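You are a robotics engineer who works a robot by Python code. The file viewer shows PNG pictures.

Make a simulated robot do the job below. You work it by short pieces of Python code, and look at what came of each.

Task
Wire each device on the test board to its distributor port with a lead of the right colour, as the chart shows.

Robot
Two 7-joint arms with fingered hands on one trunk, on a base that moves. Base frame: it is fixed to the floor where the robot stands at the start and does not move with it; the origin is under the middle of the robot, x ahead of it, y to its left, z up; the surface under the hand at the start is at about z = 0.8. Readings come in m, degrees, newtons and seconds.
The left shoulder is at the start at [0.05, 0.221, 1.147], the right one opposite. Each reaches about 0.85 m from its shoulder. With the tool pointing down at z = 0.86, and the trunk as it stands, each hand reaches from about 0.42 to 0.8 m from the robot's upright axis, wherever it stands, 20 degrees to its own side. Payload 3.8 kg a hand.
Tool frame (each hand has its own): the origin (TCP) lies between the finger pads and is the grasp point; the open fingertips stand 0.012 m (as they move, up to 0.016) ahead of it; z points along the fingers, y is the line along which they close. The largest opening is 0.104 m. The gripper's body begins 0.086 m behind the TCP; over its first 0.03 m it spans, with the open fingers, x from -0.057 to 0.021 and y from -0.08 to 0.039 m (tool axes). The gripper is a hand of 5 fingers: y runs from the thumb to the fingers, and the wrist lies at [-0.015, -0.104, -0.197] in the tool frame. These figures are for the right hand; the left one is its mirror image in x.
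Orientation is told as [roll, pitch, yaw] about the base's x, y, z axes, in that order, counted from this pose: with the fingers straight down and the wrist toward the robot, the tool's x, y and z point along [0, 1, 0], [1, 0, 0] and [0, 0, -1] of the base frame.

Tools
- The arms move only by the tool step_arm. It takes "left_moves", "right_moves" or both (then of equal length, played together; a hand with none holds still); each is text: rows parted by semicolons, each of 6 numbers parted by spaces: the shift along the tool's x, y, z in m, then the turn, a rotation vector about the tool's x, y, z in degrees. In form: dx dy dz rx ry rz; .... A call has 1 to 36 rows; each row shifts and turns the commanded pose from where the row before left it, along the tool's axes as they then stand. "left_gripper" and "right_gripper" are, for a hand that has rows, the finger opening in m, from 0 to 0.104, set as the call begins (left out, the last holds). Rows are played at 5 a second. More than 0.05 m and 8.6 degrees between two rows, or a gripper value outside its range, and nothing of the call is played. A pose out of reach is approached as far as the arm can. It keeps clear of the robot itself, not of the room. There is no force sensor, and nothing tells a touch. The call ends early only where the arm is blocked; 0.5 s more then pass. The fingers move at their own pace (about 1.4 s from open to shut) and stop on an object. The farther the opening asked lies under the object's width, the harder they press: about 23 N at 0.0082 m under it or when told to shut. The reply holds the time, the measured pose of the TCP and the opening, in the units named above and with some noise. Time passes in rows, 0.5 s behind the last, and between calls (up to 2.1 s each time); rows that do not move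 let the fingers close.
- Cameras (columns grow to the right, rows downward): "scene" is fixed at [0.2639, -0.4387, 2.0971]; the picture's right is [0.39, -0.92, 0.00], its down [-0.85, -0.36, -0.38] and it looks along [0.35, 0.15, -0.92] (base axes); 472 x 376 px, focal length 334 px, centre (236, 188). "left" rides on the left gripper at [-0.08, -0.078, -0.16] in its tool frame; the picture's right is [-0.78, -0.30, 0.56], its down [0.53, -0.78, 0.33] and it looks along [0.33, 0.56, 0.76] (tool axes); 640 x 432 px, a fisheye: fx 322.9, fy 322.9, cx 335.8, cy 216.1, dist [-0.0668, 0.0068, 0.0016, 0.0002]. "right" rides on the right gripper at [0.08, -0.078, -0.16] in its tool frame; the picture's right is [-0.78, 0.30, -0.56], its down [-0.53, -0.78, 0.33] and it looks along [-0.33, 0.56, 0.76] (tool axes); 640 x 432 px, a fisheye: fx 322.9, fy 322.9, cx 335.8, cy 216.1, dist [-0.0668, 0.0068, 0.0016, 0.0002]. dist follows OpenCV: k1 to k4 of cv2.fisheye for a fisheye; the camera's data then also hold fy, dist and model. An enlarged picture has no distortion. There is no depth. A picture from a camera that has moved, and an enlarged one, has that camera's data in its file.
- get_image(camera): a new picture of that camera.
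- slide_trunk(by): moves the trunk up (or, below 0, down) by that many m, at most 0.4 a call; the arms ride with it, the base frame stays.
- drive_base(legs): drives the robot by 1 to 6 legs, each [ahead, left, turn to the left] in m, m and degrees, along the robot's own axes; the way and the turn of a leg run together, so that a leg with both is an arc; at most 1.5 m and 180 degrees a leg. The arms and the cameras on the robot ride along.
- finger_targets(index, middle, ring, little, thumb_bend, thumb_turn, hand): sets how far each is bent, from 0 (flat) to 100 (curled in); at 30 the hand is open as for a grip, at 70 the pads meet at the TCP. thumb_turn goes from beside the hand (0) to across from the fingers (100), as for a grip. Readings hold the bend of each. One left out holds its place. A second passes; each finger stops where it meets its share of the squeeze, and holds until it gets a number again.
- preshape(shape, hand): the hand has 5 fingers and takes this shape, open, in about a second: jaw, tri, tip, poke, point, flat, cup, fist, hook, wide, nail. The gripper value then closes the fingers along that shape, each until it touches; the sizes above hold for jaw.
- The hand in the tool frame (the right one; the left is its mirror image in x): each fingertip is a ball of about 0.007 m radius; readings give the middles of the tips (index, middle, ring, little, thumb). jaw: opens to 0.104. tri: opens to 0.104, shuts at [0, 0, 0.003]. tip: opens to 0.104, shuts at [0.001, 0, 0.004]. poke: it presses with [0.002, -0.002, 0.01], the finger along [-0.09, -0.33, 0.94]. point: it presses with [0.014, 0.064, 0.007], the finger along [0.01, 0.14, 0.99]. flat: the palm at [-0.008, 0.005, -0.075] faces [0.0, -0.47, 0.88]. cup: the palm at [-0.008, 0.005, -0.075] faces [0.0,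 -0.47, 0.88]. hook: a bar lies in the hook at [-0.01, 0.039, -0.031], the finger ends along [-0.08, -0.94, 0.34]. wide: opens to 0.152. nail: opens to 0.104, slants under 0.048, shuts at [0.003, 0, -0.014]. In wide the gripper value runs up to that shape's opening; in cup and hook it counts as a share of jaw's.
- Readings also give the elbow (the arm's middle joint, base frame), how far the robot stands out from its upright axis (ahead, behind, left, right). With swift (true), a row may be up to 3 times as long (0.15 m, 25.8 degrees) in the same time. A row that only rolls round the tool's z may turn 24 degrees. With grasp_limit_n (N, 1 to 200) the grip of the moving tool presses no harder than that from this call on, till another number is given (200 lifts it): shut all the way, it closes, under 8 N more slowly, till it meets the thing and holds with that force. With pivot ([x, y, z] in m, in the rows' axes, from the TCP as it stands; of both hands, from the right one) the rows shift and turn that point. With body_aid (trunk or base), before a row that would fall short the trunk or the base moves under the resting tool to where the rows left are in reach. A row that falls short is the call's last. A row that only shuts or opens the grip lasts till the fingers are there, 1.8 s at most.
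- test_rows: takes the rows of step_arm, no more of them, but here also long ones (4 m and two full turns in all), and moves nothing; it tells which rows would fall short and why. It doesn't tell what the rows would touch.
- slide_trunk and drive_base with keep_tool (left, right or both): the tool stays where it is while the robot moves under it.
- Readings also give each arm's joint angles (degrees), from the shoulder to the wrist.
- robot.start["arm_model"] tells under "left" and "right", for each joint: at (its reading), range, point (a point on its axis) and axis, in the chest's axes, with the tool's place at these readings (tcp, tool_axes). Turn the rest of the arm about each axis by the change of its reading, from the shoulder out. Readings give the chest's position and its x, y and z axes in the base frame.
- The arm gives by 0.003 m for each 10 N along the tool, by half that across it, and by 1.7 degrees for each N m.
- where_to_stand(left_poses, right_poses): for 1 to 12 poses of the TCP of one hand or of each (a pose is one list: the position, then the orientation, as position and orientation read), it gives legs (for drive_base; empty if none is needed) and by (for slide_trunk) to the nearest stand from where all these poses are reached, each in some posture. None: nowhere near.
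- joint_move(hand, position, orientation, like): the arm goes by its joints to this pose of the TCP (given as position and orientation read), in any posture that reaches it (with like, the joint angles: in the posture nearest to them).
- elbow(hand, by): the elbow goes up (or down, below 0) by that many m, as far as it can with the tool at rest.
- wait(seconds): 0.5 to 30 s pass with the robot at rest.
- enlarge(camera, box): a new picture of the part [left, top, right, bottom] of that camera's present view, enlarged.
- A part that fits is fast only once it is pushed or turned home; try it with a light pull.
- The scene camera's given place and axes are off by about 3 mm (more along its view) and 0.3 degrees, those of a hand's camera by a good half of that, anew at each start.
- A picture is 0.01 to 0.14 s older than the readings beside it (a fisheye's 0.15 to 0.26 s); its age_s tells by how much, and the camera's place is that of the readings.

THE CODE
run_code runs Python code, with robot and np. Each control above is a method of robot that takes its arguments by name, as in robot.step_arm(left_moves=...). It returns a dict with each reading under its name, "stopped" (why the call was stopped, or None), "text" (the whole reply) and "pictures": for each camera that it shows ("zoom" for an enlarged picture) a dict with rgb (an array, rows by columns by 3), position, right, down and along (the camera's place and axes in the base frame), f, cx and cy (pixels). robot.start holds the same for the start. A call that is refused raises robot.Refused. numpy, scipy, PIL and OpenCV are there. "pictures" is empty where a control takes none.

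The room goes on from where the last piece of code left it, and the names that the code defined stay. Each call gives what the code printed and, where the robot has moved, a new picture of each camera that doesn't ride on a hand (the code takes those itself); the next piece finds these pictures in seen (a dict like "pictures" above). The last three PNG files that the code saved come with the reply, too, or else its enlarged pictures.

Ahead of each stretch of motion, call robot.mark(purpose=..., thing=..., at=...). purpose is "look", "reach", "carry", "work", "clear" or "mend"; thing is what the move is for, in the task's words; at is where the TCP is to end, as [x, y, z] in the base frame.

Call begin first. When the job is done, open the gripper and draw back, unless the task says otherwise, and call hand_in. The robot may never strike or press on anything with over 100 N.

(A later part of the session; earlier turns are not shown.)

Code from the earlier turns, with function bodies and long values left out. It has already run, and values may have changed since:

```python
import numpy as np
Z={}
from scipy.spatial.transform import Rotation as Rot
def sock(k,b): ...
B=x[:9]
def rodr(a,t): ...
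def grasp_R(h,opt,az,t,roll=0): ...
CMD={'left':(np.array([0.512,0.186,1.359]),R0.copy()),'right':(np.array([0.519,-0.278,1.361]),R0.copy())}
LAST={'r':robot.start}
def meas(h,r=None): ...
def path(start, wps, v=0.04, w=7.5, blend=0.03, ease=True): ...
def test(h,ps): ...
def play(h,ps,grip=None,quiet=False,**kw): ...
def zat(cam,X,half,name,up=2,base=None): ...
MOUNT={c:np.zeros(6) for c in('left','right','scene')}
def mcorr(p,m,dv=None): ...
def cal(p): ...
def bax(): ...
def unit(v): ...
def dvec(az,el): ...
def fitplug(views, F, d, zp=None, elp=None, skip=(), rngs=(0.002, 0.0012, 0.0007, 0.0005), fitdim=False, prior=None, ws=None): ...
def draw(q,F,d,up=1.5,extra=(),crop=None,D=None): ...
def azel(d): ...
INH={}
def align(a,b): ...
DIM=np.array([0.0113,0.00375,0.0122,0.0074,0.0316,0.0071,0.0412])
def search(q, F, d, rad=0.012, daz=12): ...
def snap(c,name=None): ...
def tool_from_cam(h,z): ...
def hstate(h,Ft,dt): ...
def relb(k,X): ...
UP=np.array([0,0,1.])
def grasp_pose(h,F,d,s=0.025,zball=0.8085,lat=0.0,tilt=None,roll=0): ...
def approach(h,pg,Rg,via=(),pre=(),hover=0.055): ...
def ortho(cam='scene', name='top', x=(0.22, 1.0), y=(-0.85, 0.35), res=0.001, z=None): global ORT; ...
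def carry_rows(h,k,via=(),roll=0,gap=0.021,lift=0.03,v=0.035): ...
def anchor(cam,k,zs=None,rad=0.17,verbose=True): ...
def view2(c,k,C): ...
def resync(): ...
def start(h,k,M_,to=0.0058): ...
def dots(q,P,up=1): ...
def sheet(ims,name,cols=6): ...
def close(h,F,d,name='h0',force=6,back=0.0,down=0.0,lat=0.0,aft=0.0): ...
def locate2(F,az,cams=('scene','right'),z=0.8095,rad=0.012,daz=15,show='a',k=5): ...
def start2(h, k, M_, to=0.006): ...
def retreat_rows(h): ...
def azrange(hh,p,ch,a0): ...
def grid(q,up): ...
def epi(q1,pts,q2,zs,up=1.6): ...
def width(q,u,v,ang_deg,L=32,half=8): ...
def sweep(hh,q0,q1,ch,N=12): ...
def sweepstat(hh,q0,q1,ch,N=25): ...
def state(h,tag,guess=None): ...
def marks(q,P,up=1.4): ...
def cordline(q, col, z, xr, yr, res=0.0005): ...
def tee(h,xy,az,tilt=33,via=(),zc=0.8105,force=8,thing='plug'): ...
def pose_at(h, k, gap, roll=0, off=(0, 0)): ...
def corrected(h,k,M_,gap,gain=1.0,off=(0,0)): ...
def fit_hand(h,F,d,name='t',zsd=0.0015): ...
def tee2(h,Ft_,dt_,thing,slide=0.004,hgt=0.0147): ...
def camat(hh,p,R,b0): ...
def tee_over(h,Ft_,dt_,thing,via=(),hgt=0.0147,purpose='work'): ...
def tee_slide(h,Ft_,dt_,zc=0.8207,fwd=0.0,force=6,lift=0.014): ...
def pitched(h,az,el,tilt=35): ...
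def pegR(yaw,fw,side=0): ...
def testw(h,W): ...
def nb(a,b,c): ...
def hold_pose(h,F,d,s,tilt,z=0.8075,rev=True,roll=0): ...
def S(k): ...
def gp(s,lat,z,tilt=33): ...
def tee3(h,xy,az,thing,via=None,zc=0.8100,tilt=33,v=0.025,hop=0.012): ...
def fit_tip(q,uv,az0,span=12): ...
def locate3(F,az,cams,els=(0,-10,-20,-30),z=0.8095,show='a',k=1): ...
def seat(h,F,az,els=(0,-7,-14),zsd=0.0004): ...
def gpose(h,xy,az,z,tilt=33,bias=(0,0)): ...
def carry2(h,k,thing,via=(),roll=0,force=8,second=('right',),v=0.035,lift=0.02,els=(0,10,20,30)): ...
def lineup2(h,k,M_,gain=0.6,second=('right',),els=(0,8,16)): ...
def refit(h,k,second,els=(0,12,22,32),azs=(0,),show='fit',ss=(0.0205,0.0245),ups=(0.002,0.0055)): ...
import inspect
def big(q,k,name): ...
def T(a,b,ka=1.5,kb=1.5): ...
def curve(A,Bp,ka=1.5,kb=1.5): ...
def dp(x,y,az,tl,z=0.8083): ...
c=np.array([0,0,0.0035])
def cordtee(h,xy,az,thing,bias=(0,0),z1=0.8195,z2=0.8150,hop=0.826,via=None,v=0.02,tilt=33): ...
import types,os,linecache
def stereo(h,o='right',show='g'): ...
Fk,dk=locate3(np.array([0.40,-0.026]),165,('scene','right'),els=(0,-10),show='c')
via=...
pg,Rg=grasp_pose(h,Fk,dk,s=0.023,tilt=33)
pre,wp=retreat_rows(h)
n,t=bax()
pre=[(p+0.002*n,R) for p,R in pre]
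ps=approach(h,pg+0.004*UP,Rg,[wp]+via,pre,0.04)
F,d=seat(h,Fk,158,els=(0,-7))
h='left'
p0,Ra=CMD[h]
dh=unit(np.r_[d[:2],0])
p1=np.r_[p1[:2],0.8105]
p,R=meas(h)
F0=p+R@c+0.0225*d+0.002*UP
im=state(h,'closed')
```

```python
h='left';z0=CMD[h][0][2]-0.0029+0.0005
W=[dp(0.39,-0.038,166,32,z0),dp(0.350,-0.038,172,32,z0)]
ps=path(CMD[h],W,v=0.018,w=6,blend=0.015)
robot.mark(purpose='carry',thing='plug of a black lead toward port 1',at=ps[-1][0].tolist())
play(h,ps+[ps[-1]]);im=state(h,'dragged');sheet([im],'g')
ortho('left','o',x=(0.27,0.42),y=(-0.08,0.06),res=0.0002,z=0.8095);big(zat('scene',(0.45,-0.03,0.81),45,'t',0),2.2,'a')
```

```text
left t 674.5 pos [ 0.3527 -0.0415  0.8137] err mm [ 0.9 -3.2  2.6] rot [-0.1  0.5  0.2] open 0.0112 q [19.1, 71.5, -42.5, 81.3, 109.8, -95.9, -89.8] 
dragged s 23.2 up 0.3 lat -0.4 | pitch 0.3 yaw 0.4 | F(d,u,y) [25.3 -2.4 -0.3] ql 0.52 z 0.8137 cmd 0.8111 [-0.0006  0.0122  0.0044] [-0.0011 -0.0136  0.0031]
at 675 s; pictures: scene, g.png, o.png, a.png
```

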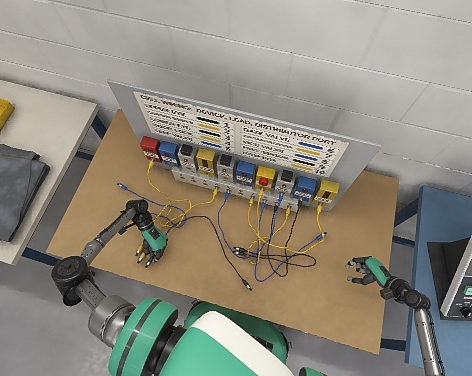

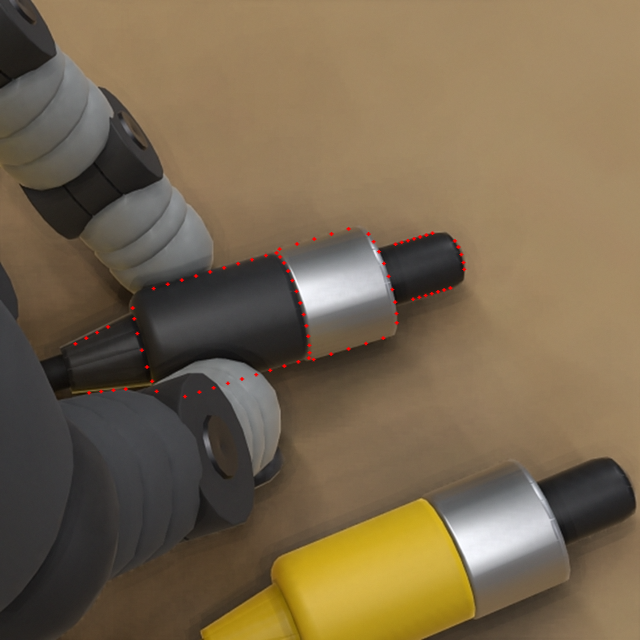

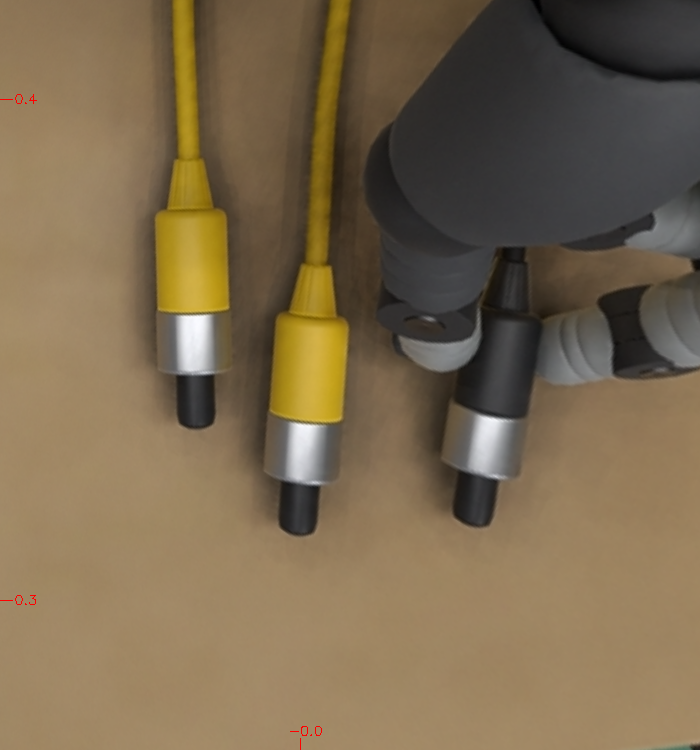

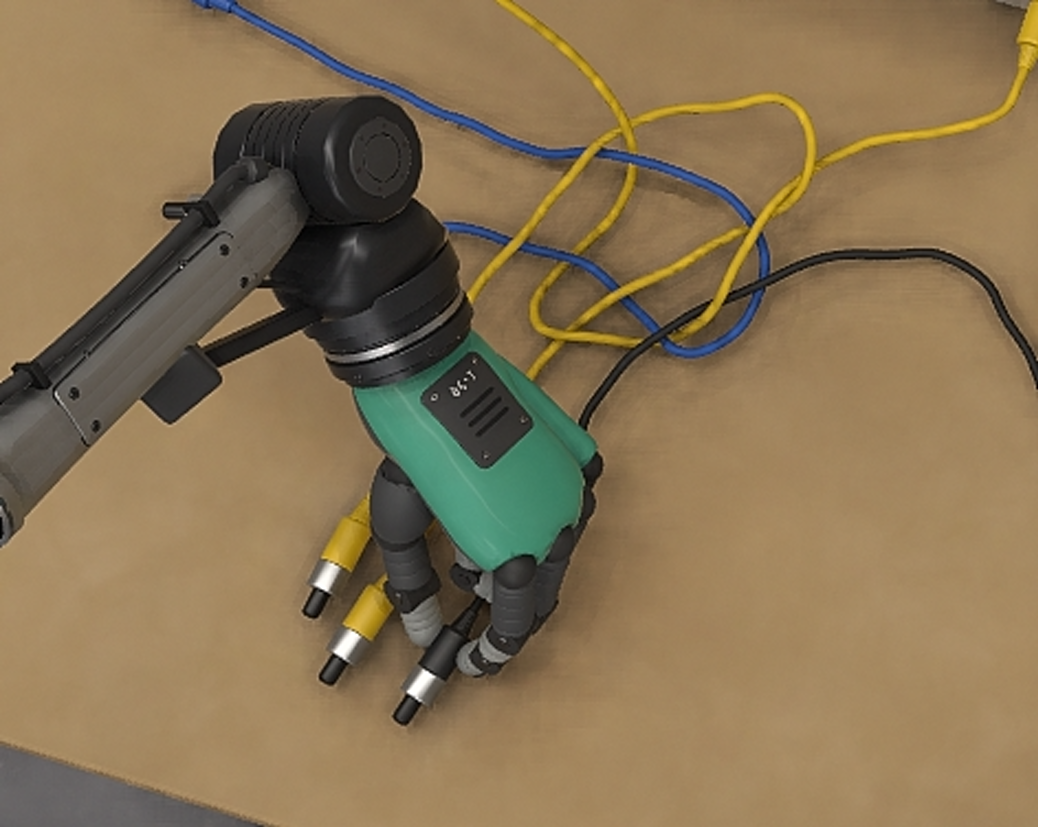

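```python
h='left';p0,Ra=CMD[h];p1=np.r_[p0[:2],0.8090]
play(h,[(p1,Ra)]*2,grip=0.0,grasp_limit_n=1.2,quiet=True)
im=state(h,'settled');pc,Rc=tool_from_cam(h,Z['h0']);CB=pc-meas(h)[0];print('cam-meas',CB,'meas-cmd',meas(h)[0]-p1)
def partner(h,Fg,az,half=70):
    q=cal(zat(h,np.r_[Fg[:2],0.8095]-0.015*dvec(np.radians(az),0),half,'t',0));F1,d1=search(q,np.r_[Fg[:2],0.8095],dvec(np.radians(az),0),0.006,8)
    F1,d1,ql=fitplug([q],F1,d1,zp=(0.8095,0.0002),elp=(0,0.01),rngs=(0.001,0.0007,0.0005));print('partner',F1,azel(d1),'ql %.2f'%ql);return F1,d1,draw(q,F1,d1,1)
Fp,dpn,im2=partner(h,(0.3237,-0.0003),176);sheet([im,im2],'g',2);print('own',pc+Rc@INH[h][0],azel(Rc@INH[h][1]))
```

```text
settled s 23.8 up 0.8 lat -0.3 | pitch 0.5 yaw 4.1 | F(d,u,y) [25.7 -1.9  1.4] ql 0.54 z 0.8126 cmd 0.8090 [-0.0005  0.0124  0.0037] [-0.0019 -0.0131  0.0028]
cam-meas [-0.0016 -0.0011 -0.001 ] meas-cmd [ 0.0016 -0.0022  0.0036]
partner [ 0.3292 -0.0011  0.8098] [175.2  -0.2] ql 0.83
own [ 0.3263 -0.0394  0.8085] [176.2  -2.1]
at 676 s; pictures: scene, g.png
```

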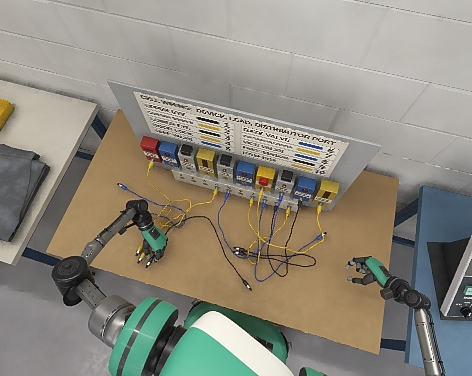

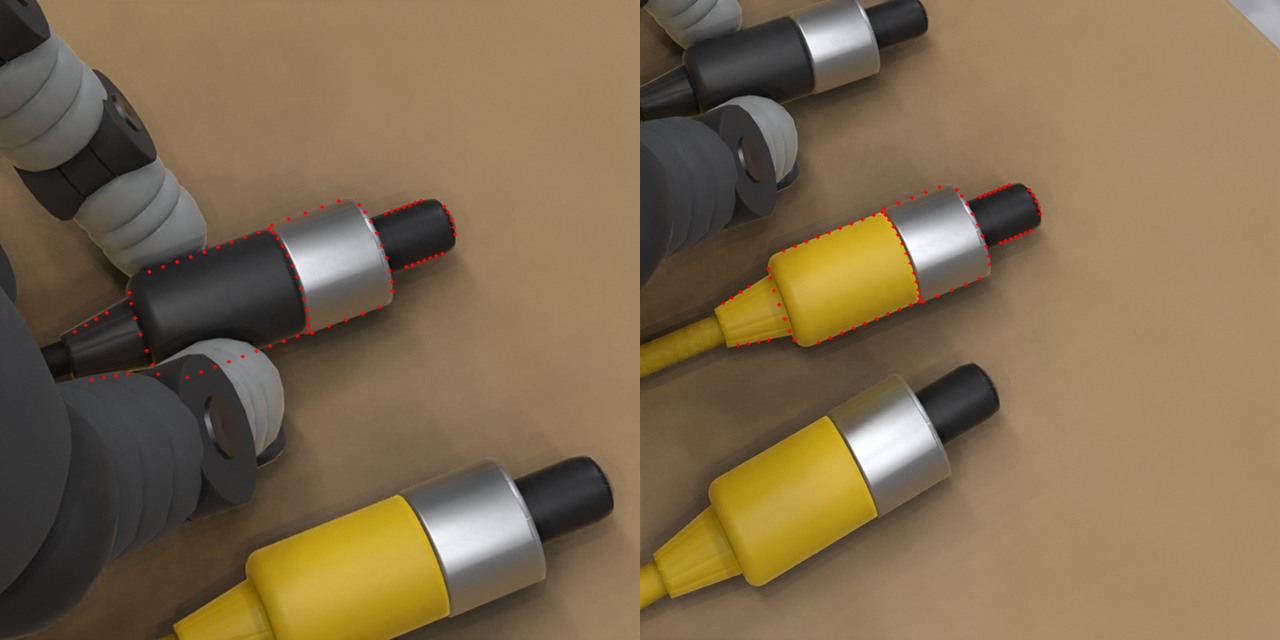

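```python
def plugtee(h,Fp,dpn,thing,gain=0.0045,err=(0.0004,-0.0005,0.0012),force=4.5,via=(),back=0.001,purpose='work'):
    # from a plug pinched on the table: onto a partner plug, then the fingers slide lower
    pm,Rm=meas(h);pc,Rc=tool_from_cam(h,Z['h0']);Ft,dt=INH[h];Fo=pc+Rc@Ft;do=Rc@dt;dn=unit(np.r_[dpn[:2],0]);p0,Ra=CMD[h]
    Rz=rodr([0,0,1],np.arctan2(dn[1],dn[0])-np.arctan2(do[1],do[0]));Rg=Rz@Ra
    tm=Fp-back*dn+Rz@(pc-Fo)+(pm-pc);tm[2]=pm[2]+0.0144;tc=tm-np.array(err);L=np.linalg.norm((tc-p0)[:2]);top=tc[2]+0.006
    a=np.r_[p0[:2]+(tc-p0)[:2]*min(0.15,0.005/L),top]
    ps=[(np.r_[p0[:2],pm[2]+0.008],Ra)]+path((np.r_[p0[:2],pm[2]+0.008],Ra),[(a,Ra)],v=0.02,ease=False)+path((a,Ra),list(via)+[(np.r_[tc[:2],top],Rg)],v=0.022,w=8,ease=False)+[(tc+0.004*UP,Rg)]
    tx=test(h,ps)['text']
    if not tx.startswith('every'):print(tx);return
    robot.mark(purpose=purpose,thing=thing+', rested on another plug to grip it deeper',at=tc.tolist())
    r=play(h,ps,grip=0.0,grasp_limit_n=force,quiet=True);e=meas(h)[0]-CMD[h][0];p=tm-e*[0.9,0.9,1.0];print('err',e,len(ps))
    p2=p-(gain+0.0008)*UP
    play(h,[(p,Rg),(0.5*(p+p2),Rg),(p2,Rg),(p2,Rg)],grip=0.0,grasp_limit_n=1.0,quiet=True);print('aim z %.4f'%(tm[2]-gain),'off',meas(h)[0]-tm)
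    im=state(h,'slid');sheet([im],'g')
plugtee(h,Fp,dpn,'plug of a black lead',gain=0.004)
big(zat('right',(0.35,-0.0,0.82),16,'t',0),1.5,'b')
```

```text
err [-0.     -0.0011  0.0003] 5
aim z 0.8230 off [ 0.0013 -0.0017 -0.0008]
slid s 23.9 up 3.1 lat -1.1 | pitch 5.0 yaw 1.3 | F(d,u,y) [25.5  2.3 -0.5] ql 0.58 z 0.8262 cmd 0.8219 [0.0005 0.0134 0.0042] [-0.001  -0.0133  0.0033]
at 679 s; pictures: scene, g.png, b.png
```

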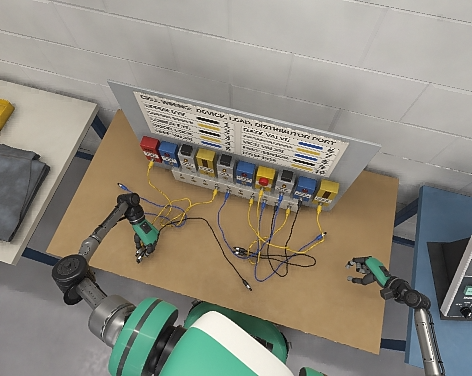

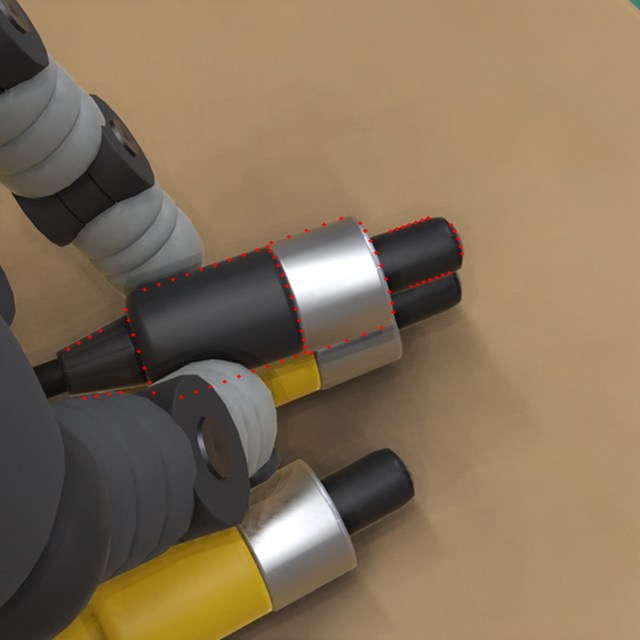

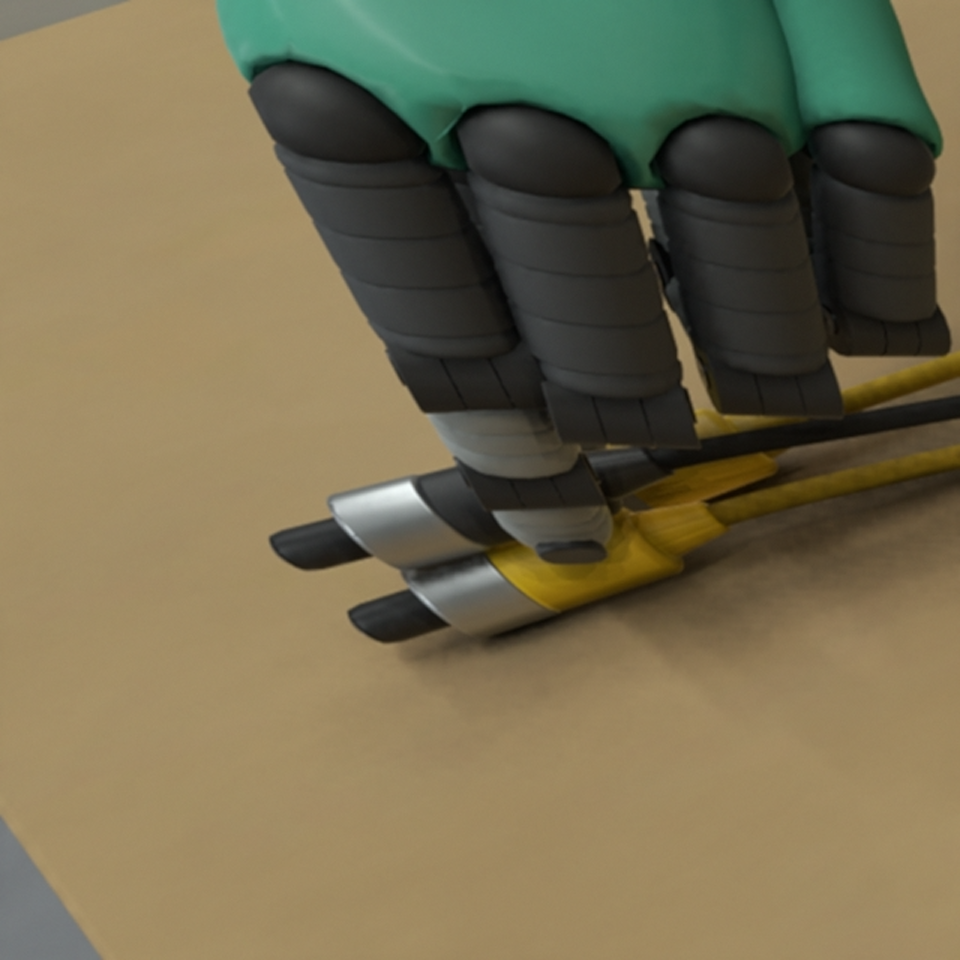

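```python
def lower(h,dz):
    p0,Ra=CMD[h];p2=p0-dz*UP;play(h,[(p2,Ra)]*2,grip=0.0,grasp_limit_n=1.0,quiet=True);im=state(h,'slid');sheet([im],'g')
lower(h,0.0018)
```

```text
slid s 23.9 up 6.6 lat -1.1 | pitch 4.3 yaw 0.9 | F(d,u,y) [25.3  5.5 -0.7] ql 0.60 z 0.8215 cmd 0.8201 [0.0005 0.0134 0.0042] [-0.001  -0.0133  0.0033]
at 680 s; pictures: scene, g.png
```

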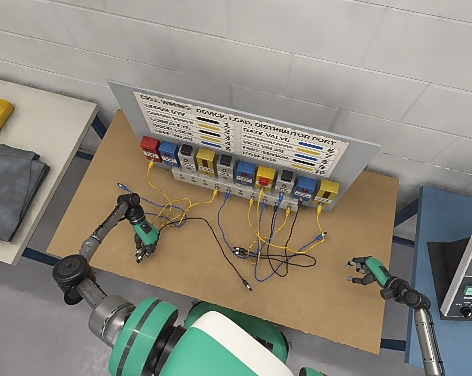

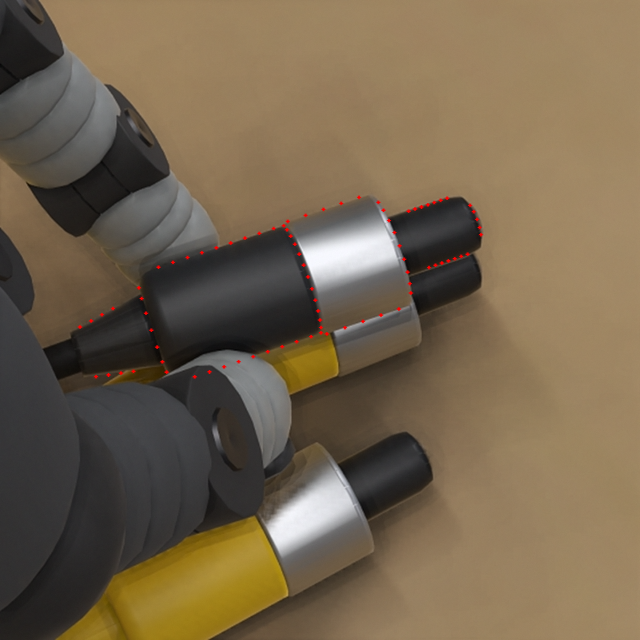

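```python
h='left';k=1
qa=cal(zat('scene',(0.58,-0.03,0.84),38,'t',0));qb=cal(zat('right',(0.58,-0.03,0.85),42,'t',0));big(qa,2.2,'a');big(qb,1.5,'b')
via=[(np.array([0.385,-0.06,0.872]),grasp_R(h,'B',-135,32,0)),(np.array([0.46,-0.115,0.885]),grasp_R(h,'B',-70,32,0)),(np.array([0.56,-0.085,0.895]),grasp_R(h,'B',-10,33,0)),(np.array([0.615,-0.04,0.885]),grasp_R(h,'B',7,34,0))]
ps=carry_rows(h,k,via,0,v=0.035,lift=0.02);print(len(ps),test(h,ps)['text'])
```

```text
33 every row is in reach
left fingertips at the last pose, as now bent (base frame): [[0.644, -0.003, 0.845], [0.609, -0.024, 0.885], [0.591, -0.029, 0.883], [0.578, -0.031, 0.882], [0.647, -0.029, 0.846]]
at 681 s; pictures: scene, a.png, b.png
```

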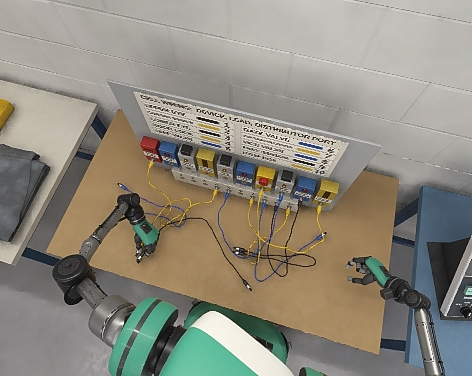

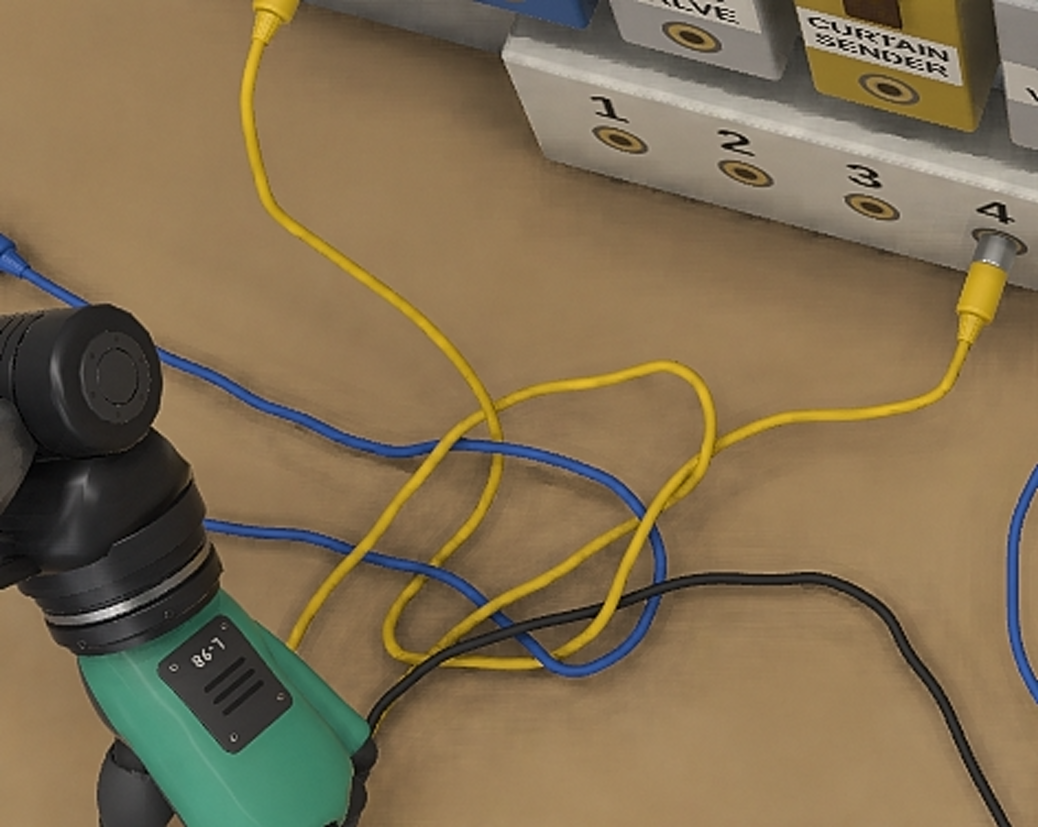

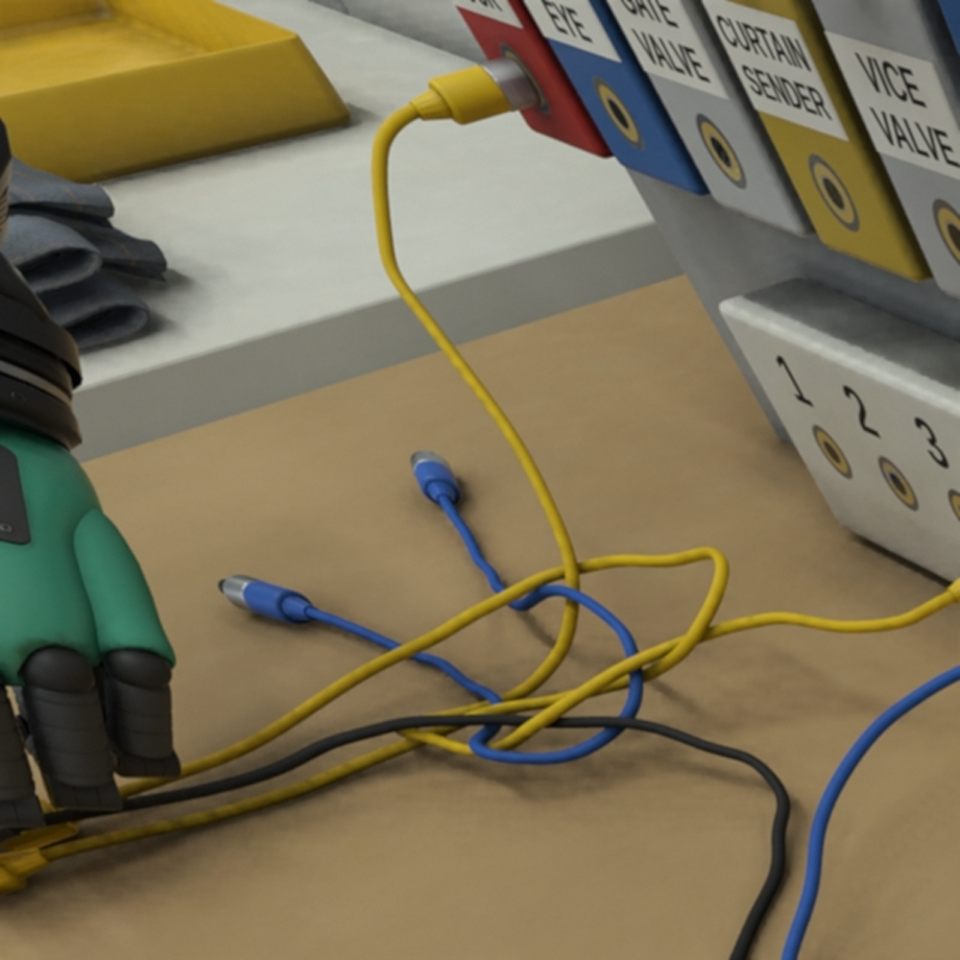

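```python
M_=carry2(h,k,'black lead',via=via,roll=0,force=8,lift=0.02)
```

```text
32 every row is in reach
left t 688.4 pos [ 0.6436 -0.0158  0.8463] err mm [ 1.1 -0.5 -0.8] rot [-0.2  0.1  0.2] open 0.0002 q [10.9, 13.2, 4.9, 95.3, -26.6, -76.4, 103.6] 
tips [-0.0017  0.005   0.0046] [ 0.0012 -0.0065  0.0032]
LOST
at 688 s; pictures: scene
```

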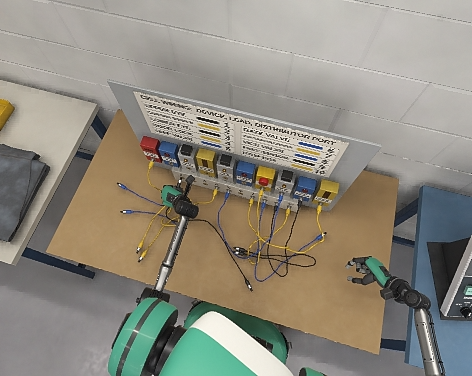

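```python
big(snap('left')[0],1.5,'c');big(zat('right',(0.58,-0.03,0.85),42,'t',0),1.5,'b');big(zat('scene',(0.53,-0.05,0.84),48,'t',0),2.2,'a')
```

```text
at 689 s; pictures: c.png, b.png, a.png
```

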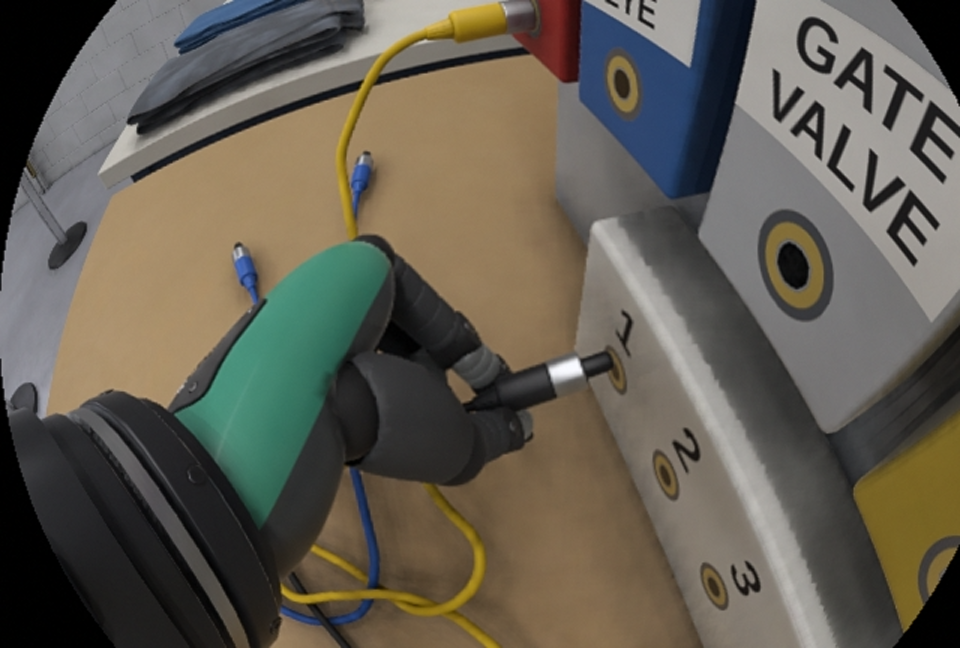

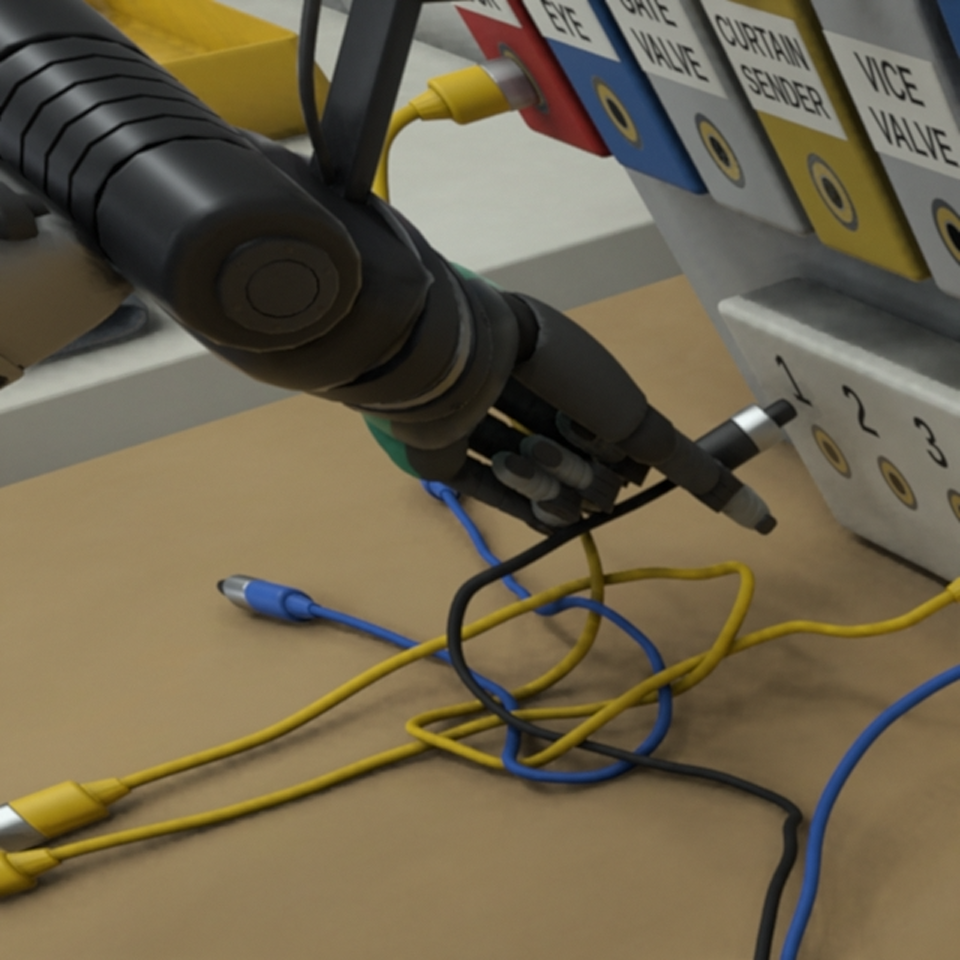

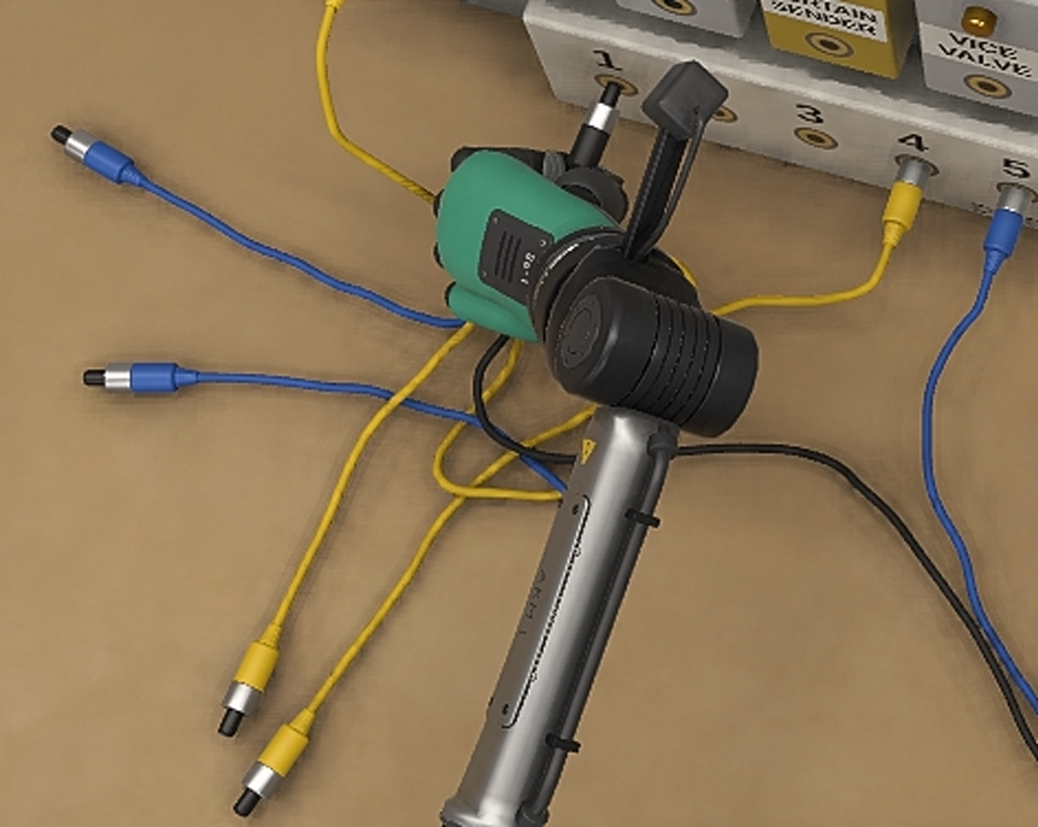

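```python
h='left';k=1;n,t=bax();p,R=meas(h)
z=zat(h,p+0.02*n+0.015*UP,75,'m_left',0);dv=anchor(h,k,[z],verbose=False);V=[mcorr(z,MOUNT[h],dv)]
pt,Rt=tool_from_cam(h,z);Rd=Rot.from_rotvec(dv[3:]).as_matrix();pt=z['position']+dv[:3]+Rd@(pt-z['position']);Rt=Rd@Rt
V.append(view2('right',k,p+0.015*n+0.012*UP));best=None
for up in(0.016,0.022,0.028):
    for fw in(0.018,0.025,0.032):
        for el in(8,18):
            o_=fitplug(V,pt+fw*n+up*UP,dvec(B[2],np.radians(el)),skip=(5,7),rngs=(0.004,0.002,0.001,0.0006))
            if best is None or o_[2]>best[2]:best=o_
F_,d_,ql=best;f=np.array(LAST['r'][h+'_fingertips'])[[0,4]];tips=[pt+Rt@x for x in f]
print('ring',relb(k,F_),'tip',relb(k,F_+DIM[0]*d_),azel(d_),ql,hstate(h,Rt.T@(F_-pt),Rt.T@d_),[relb(k,x) for x in tips])
sheet([draw(v,F_,d_,800/v['rgb'].shape[0],extra=tips) for v in V],'fit',2)
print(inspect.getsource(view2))
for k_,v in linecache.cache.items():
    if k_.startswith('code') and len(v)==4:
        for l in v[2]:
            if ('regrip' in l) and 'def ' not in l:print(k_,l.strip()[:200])
```

```text
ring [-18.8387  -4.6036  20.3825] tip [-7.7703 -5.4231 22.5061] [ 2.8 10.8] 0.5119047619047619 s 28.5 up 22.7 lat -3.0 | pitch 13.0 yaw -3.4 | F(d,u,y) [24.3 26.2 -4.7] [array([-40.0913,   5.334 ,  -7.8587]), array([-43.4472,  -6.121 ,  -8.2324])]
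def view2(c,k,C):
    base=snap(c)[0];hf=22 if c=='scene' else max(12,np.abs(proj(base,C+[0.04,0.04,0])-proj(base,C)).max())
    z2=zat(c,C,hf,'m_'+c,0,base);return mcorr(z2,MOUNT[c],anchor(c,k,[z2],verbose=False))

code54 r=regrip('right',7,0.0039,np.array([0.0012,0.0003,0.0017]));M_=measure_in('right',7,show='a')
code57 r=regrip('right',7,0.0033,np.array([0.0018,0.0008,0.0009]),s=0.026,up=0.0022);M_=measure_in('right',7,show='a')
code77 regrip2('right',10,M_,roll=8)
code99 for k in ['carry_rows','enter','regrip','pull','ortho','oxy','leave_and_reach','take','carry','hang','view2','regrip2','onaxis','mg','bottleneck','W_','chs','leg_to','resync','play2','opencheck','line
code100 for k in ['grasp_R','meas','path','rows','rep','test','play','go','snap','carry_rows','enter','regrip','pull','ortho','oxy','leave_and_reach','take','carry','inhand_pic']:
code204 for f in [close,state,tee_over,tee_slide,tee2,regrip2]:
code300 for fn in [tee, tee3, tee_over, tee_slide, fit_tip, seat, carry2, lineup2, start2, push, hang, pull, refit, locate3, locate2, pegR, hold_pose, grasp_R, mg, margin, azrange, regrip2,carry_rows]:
at 689 s; pictures: fit.png
```

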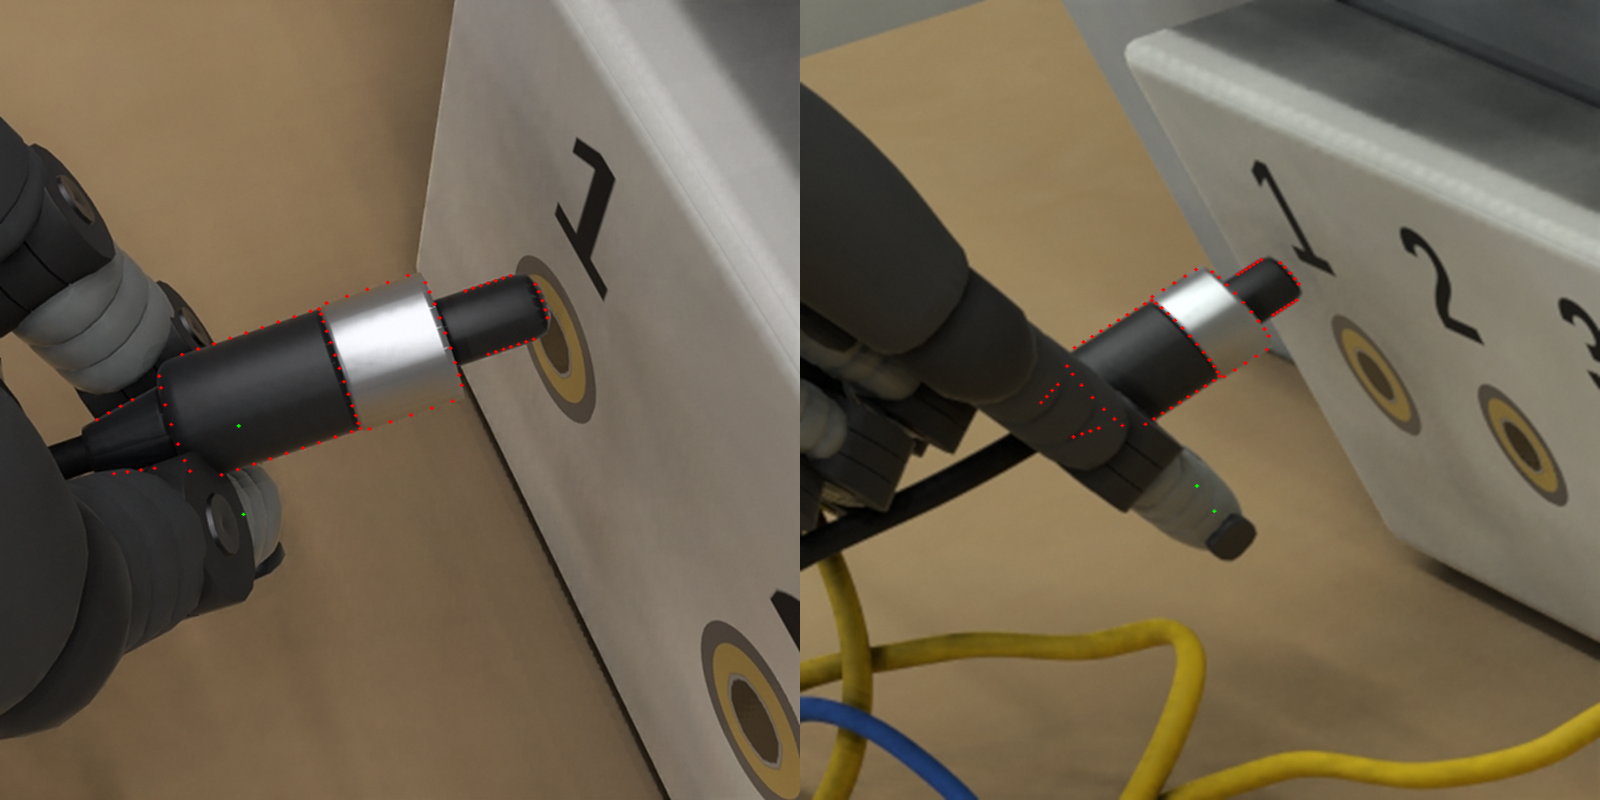

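```python
def cradle(h,k,F0,d0,skip=(5,7),sec=('right',)):
    n,t=bax();z=zat(h,F0-0.012*n,70,'m_'+h,0);dv=anchor(h,k,[z],verbose=False);V=[mcorr(z,MOUNT[h],dv)]
    pt,Rt=tool_from_cam(h,z);Rd=Rot.from_rotvec(dv[3:]).as_matrix();pt=z['position']+dv[:3]+Rd@(pt-z['position']);Rt=Rd@Rt
    for c_ in sec:V.append(view2(c_,k,F0-0.012*n))
    best=None;az0,el0=azel(d0)
    for up in(-0.004,0,0.004):
        for fw in(-0.003,0.002):
            for el in(-8,0,8):
                o_=fitplug(V,F0+fw*n+up*UP,dvec(np.radians(az0),np.radians(el0+el)),skip=skip,rngs=(0.004,0.002,0.001,0.0006))
                if best is None or o_[2]>best[2]:best=o_
    F_,d_,ql=best;f=np.array(LAST['r'][h+'_fingertips'])[[0,4]];tips=[pt+Rt@x for x in f];INH[h]=(Rt.T@(F_-pt),Rt.T@d_)
    print('ring',np.round(relb(k,F_),1),'tip',np.round(relb(k,F_+DIM[0]*d_),1),np.round(azel(d_)-[np.degrees(B[2]),0],1),'ql %.2f'%ql,hstate(h,*INH[h]),'tool-cmd',np.round(relb(k,pt)-relb(k,CMD[h][0]),1),f[:,1])
    sheet([draw(v,F_,d_,800/v['rgb'].shape[0],extra=tips+[sock(k,B)]) for v in V],'fit',2);return F_,d_,(pt,Rt)
X=sock(k,B);tip=F_+DIM[0]*d_;d1=dvec(B[2]-np.radians(2),np.radians(6));Rc=align(d_,d1);goal=X-0.005*n+0.001*UP
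p1=CMD[h][0]+(goal+Rc@(pt-tip)-pt);R1=Rc@CMD[h][1];print(p1,np.degrees(np.arctan2(R1[:,2]@n,-R1[:,0]@n)))
robot.mark(purpose='mend',thing='plug of the black lead, slipped in the pinch, into port 1',at=p1.tolist())
ps=path(CMD[h],[(p1,R1)],v=0.008,w=3);play(h,ps+[ps[-1]],grip=0.0,grasp_limit_n=6)
M_=cradle(h,k,goal-DIM[0]*d1,d1)
```

```text
[ 0.6424 -0.0114  0.8288] 28.15741698933333
left t 690.3 pos [ 0.6426 -0.0126  0.8297] err mm [ 0.2 -1.2  0.9] rot [-0.3  0.1  0.3] open 0.0002 q [14.4, 13.6, 3.9, 90.0, -26.6, -79.8, 103.5] 
ring [-16.6   2.2   1.1] tip [-5.4  1.7  2.5] [-2.9  7.1] ql 0.45 s 29.2 up 22.1 lat -1.1 | pitch 14.1 yaw -4.6 | F(d,u,y) [24.6 26.4 -3.5] tool-cmd [2.3 0.5 1.4] [ 0.005  -0.0065]
at 690 s; pictures: scene, fit.png
```

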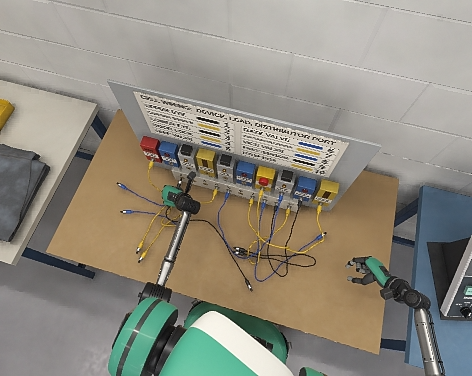

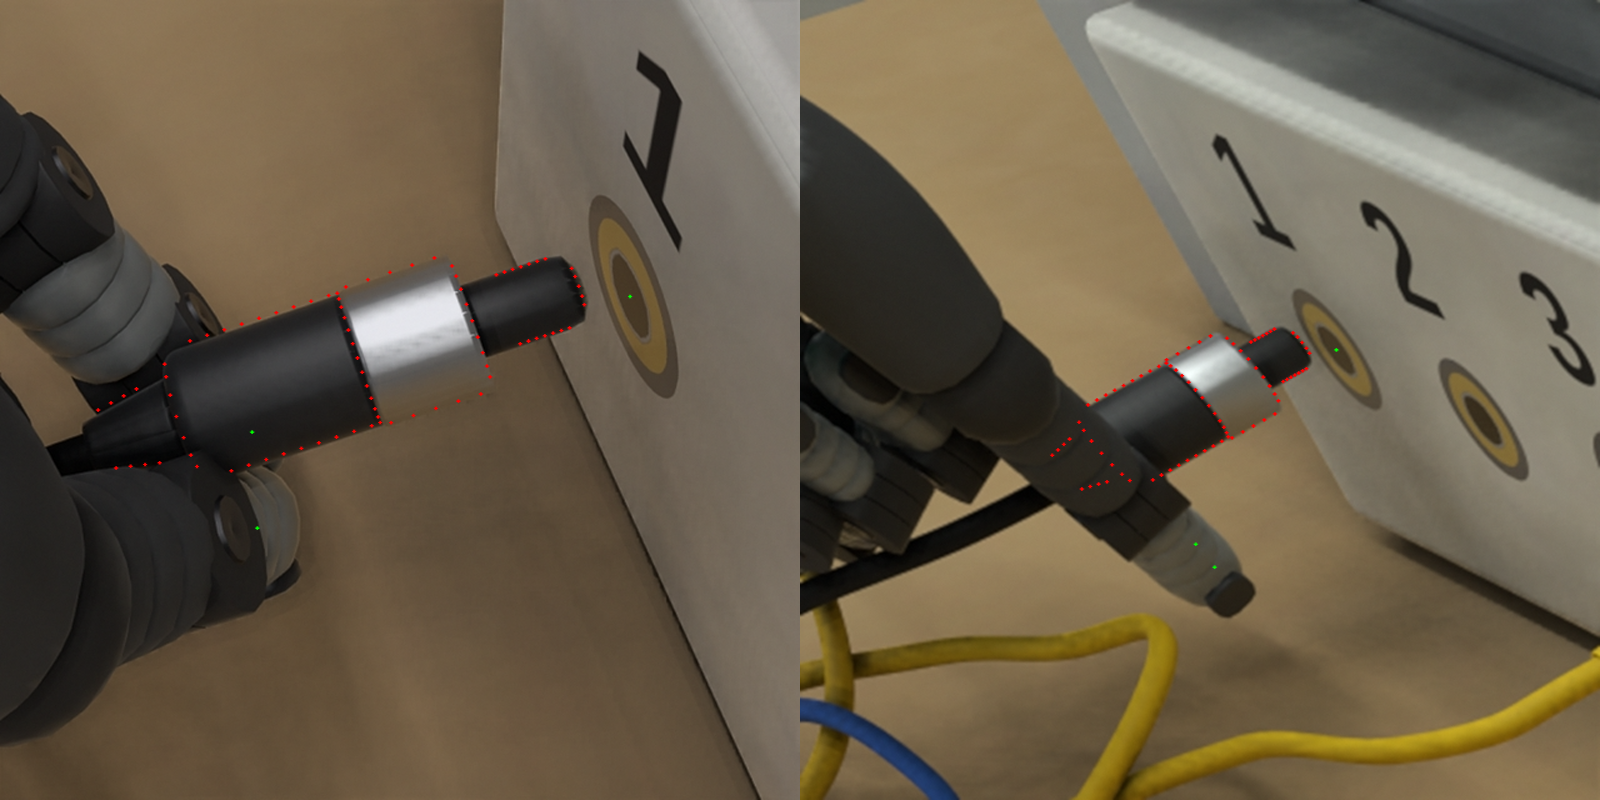

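```python
p1,R1=CMD[h];a=nb(4.4,-1.6,-2.6)
ps=[p1+a*0.6,p1+a,p1+a,p1+a+nb(2.2,0,0),p1+a+nb(4.2,-0.7,2.0),p1+a+nb(6.0,-1.5,4.0),p1+a+nb(6.0,-1.5,4.0)]
play(h,[(p,R1) for p in ps],quiet=True)
M_=cradle(h,k,X-0.0085*n,dvec(B[2],np.radians(2)),skip=(1,5,7))
```

```text
ring [-8.9 -0.5 -0.5] tip [ 2.4 -0.2  0.2] [1.7 3.7] ql 0.43 s 25.3 up 21.8 lat -2.8 | pitch 10.6 yaw 0.1 | F(d,u,y) [22.8 23.6 -2.7] tool-cmd [1.9 0.2 0.8] [ 0.0054 -0.0065]
at 692 s; pictures: scene, fit.png
```

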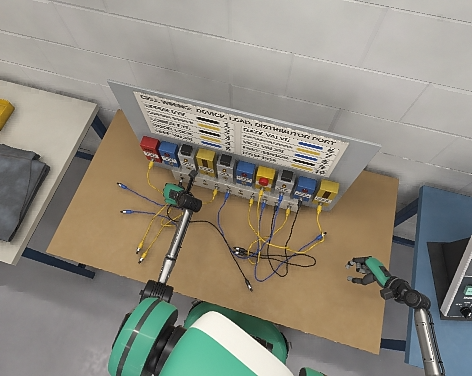

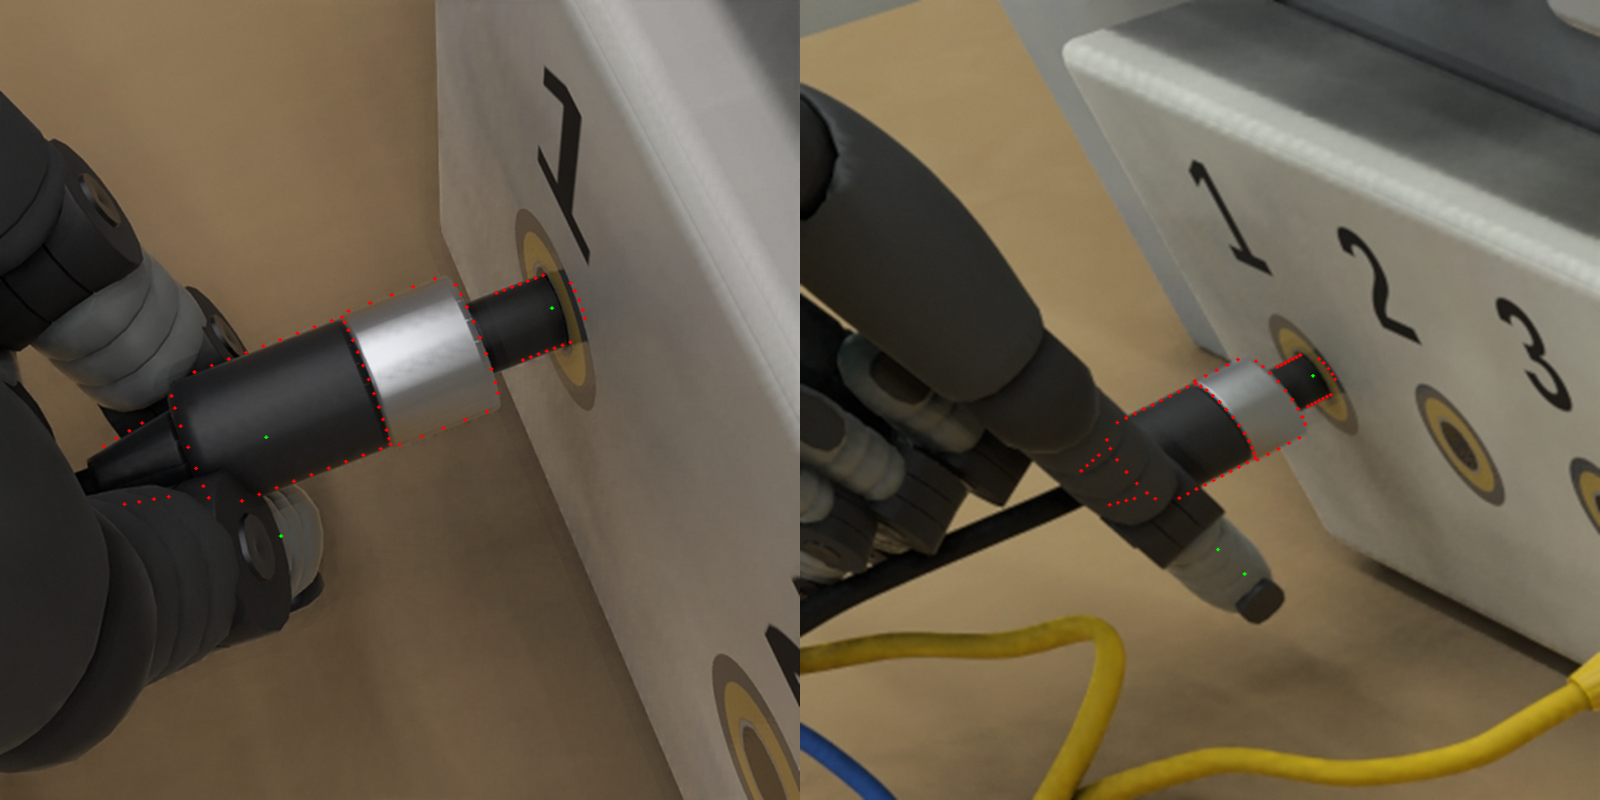

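```python
p1,R1=CMD[h];c0=p1+R1@c
def stg(i,dn,dz,rot):
    R_=rodr(t,np.radians(-rot))@R1;return c0+nb(dn,-0.3*i,dz)-R_@c,R_
print(np.degrees(np.arctan2(stg(3,0,0,5)[1][:,2]@n,-stg(3,0,0,5)[1][:,0]@n)))
play(h,[stg(1,1,6,1)],grip=0.0045,quiet=True);play(h,[stg(2,2,12,2.5)],grip=0.009,quiet=True)
M_=cradle(h,k,X-0.0088*n,dvec(B[2],np.radians(4)),skip=(1,5,7))
```

```text
33.158611226877554
ring [-9.4  0.8 -1.2] tip [ 1.8  0.1 -0. ] [-3.8  6. ] ql 0.47 s 21.4 up 8.8 lat 0.9 | pitch 10.6 yaw -5.3 | F(d,u,y) [21.4  9.9 -1. ] tool-cmd [2.9 0.7 0.8] [ 0.0123 -0.0131]
at 694 s; pictures: scene, fit.png
```

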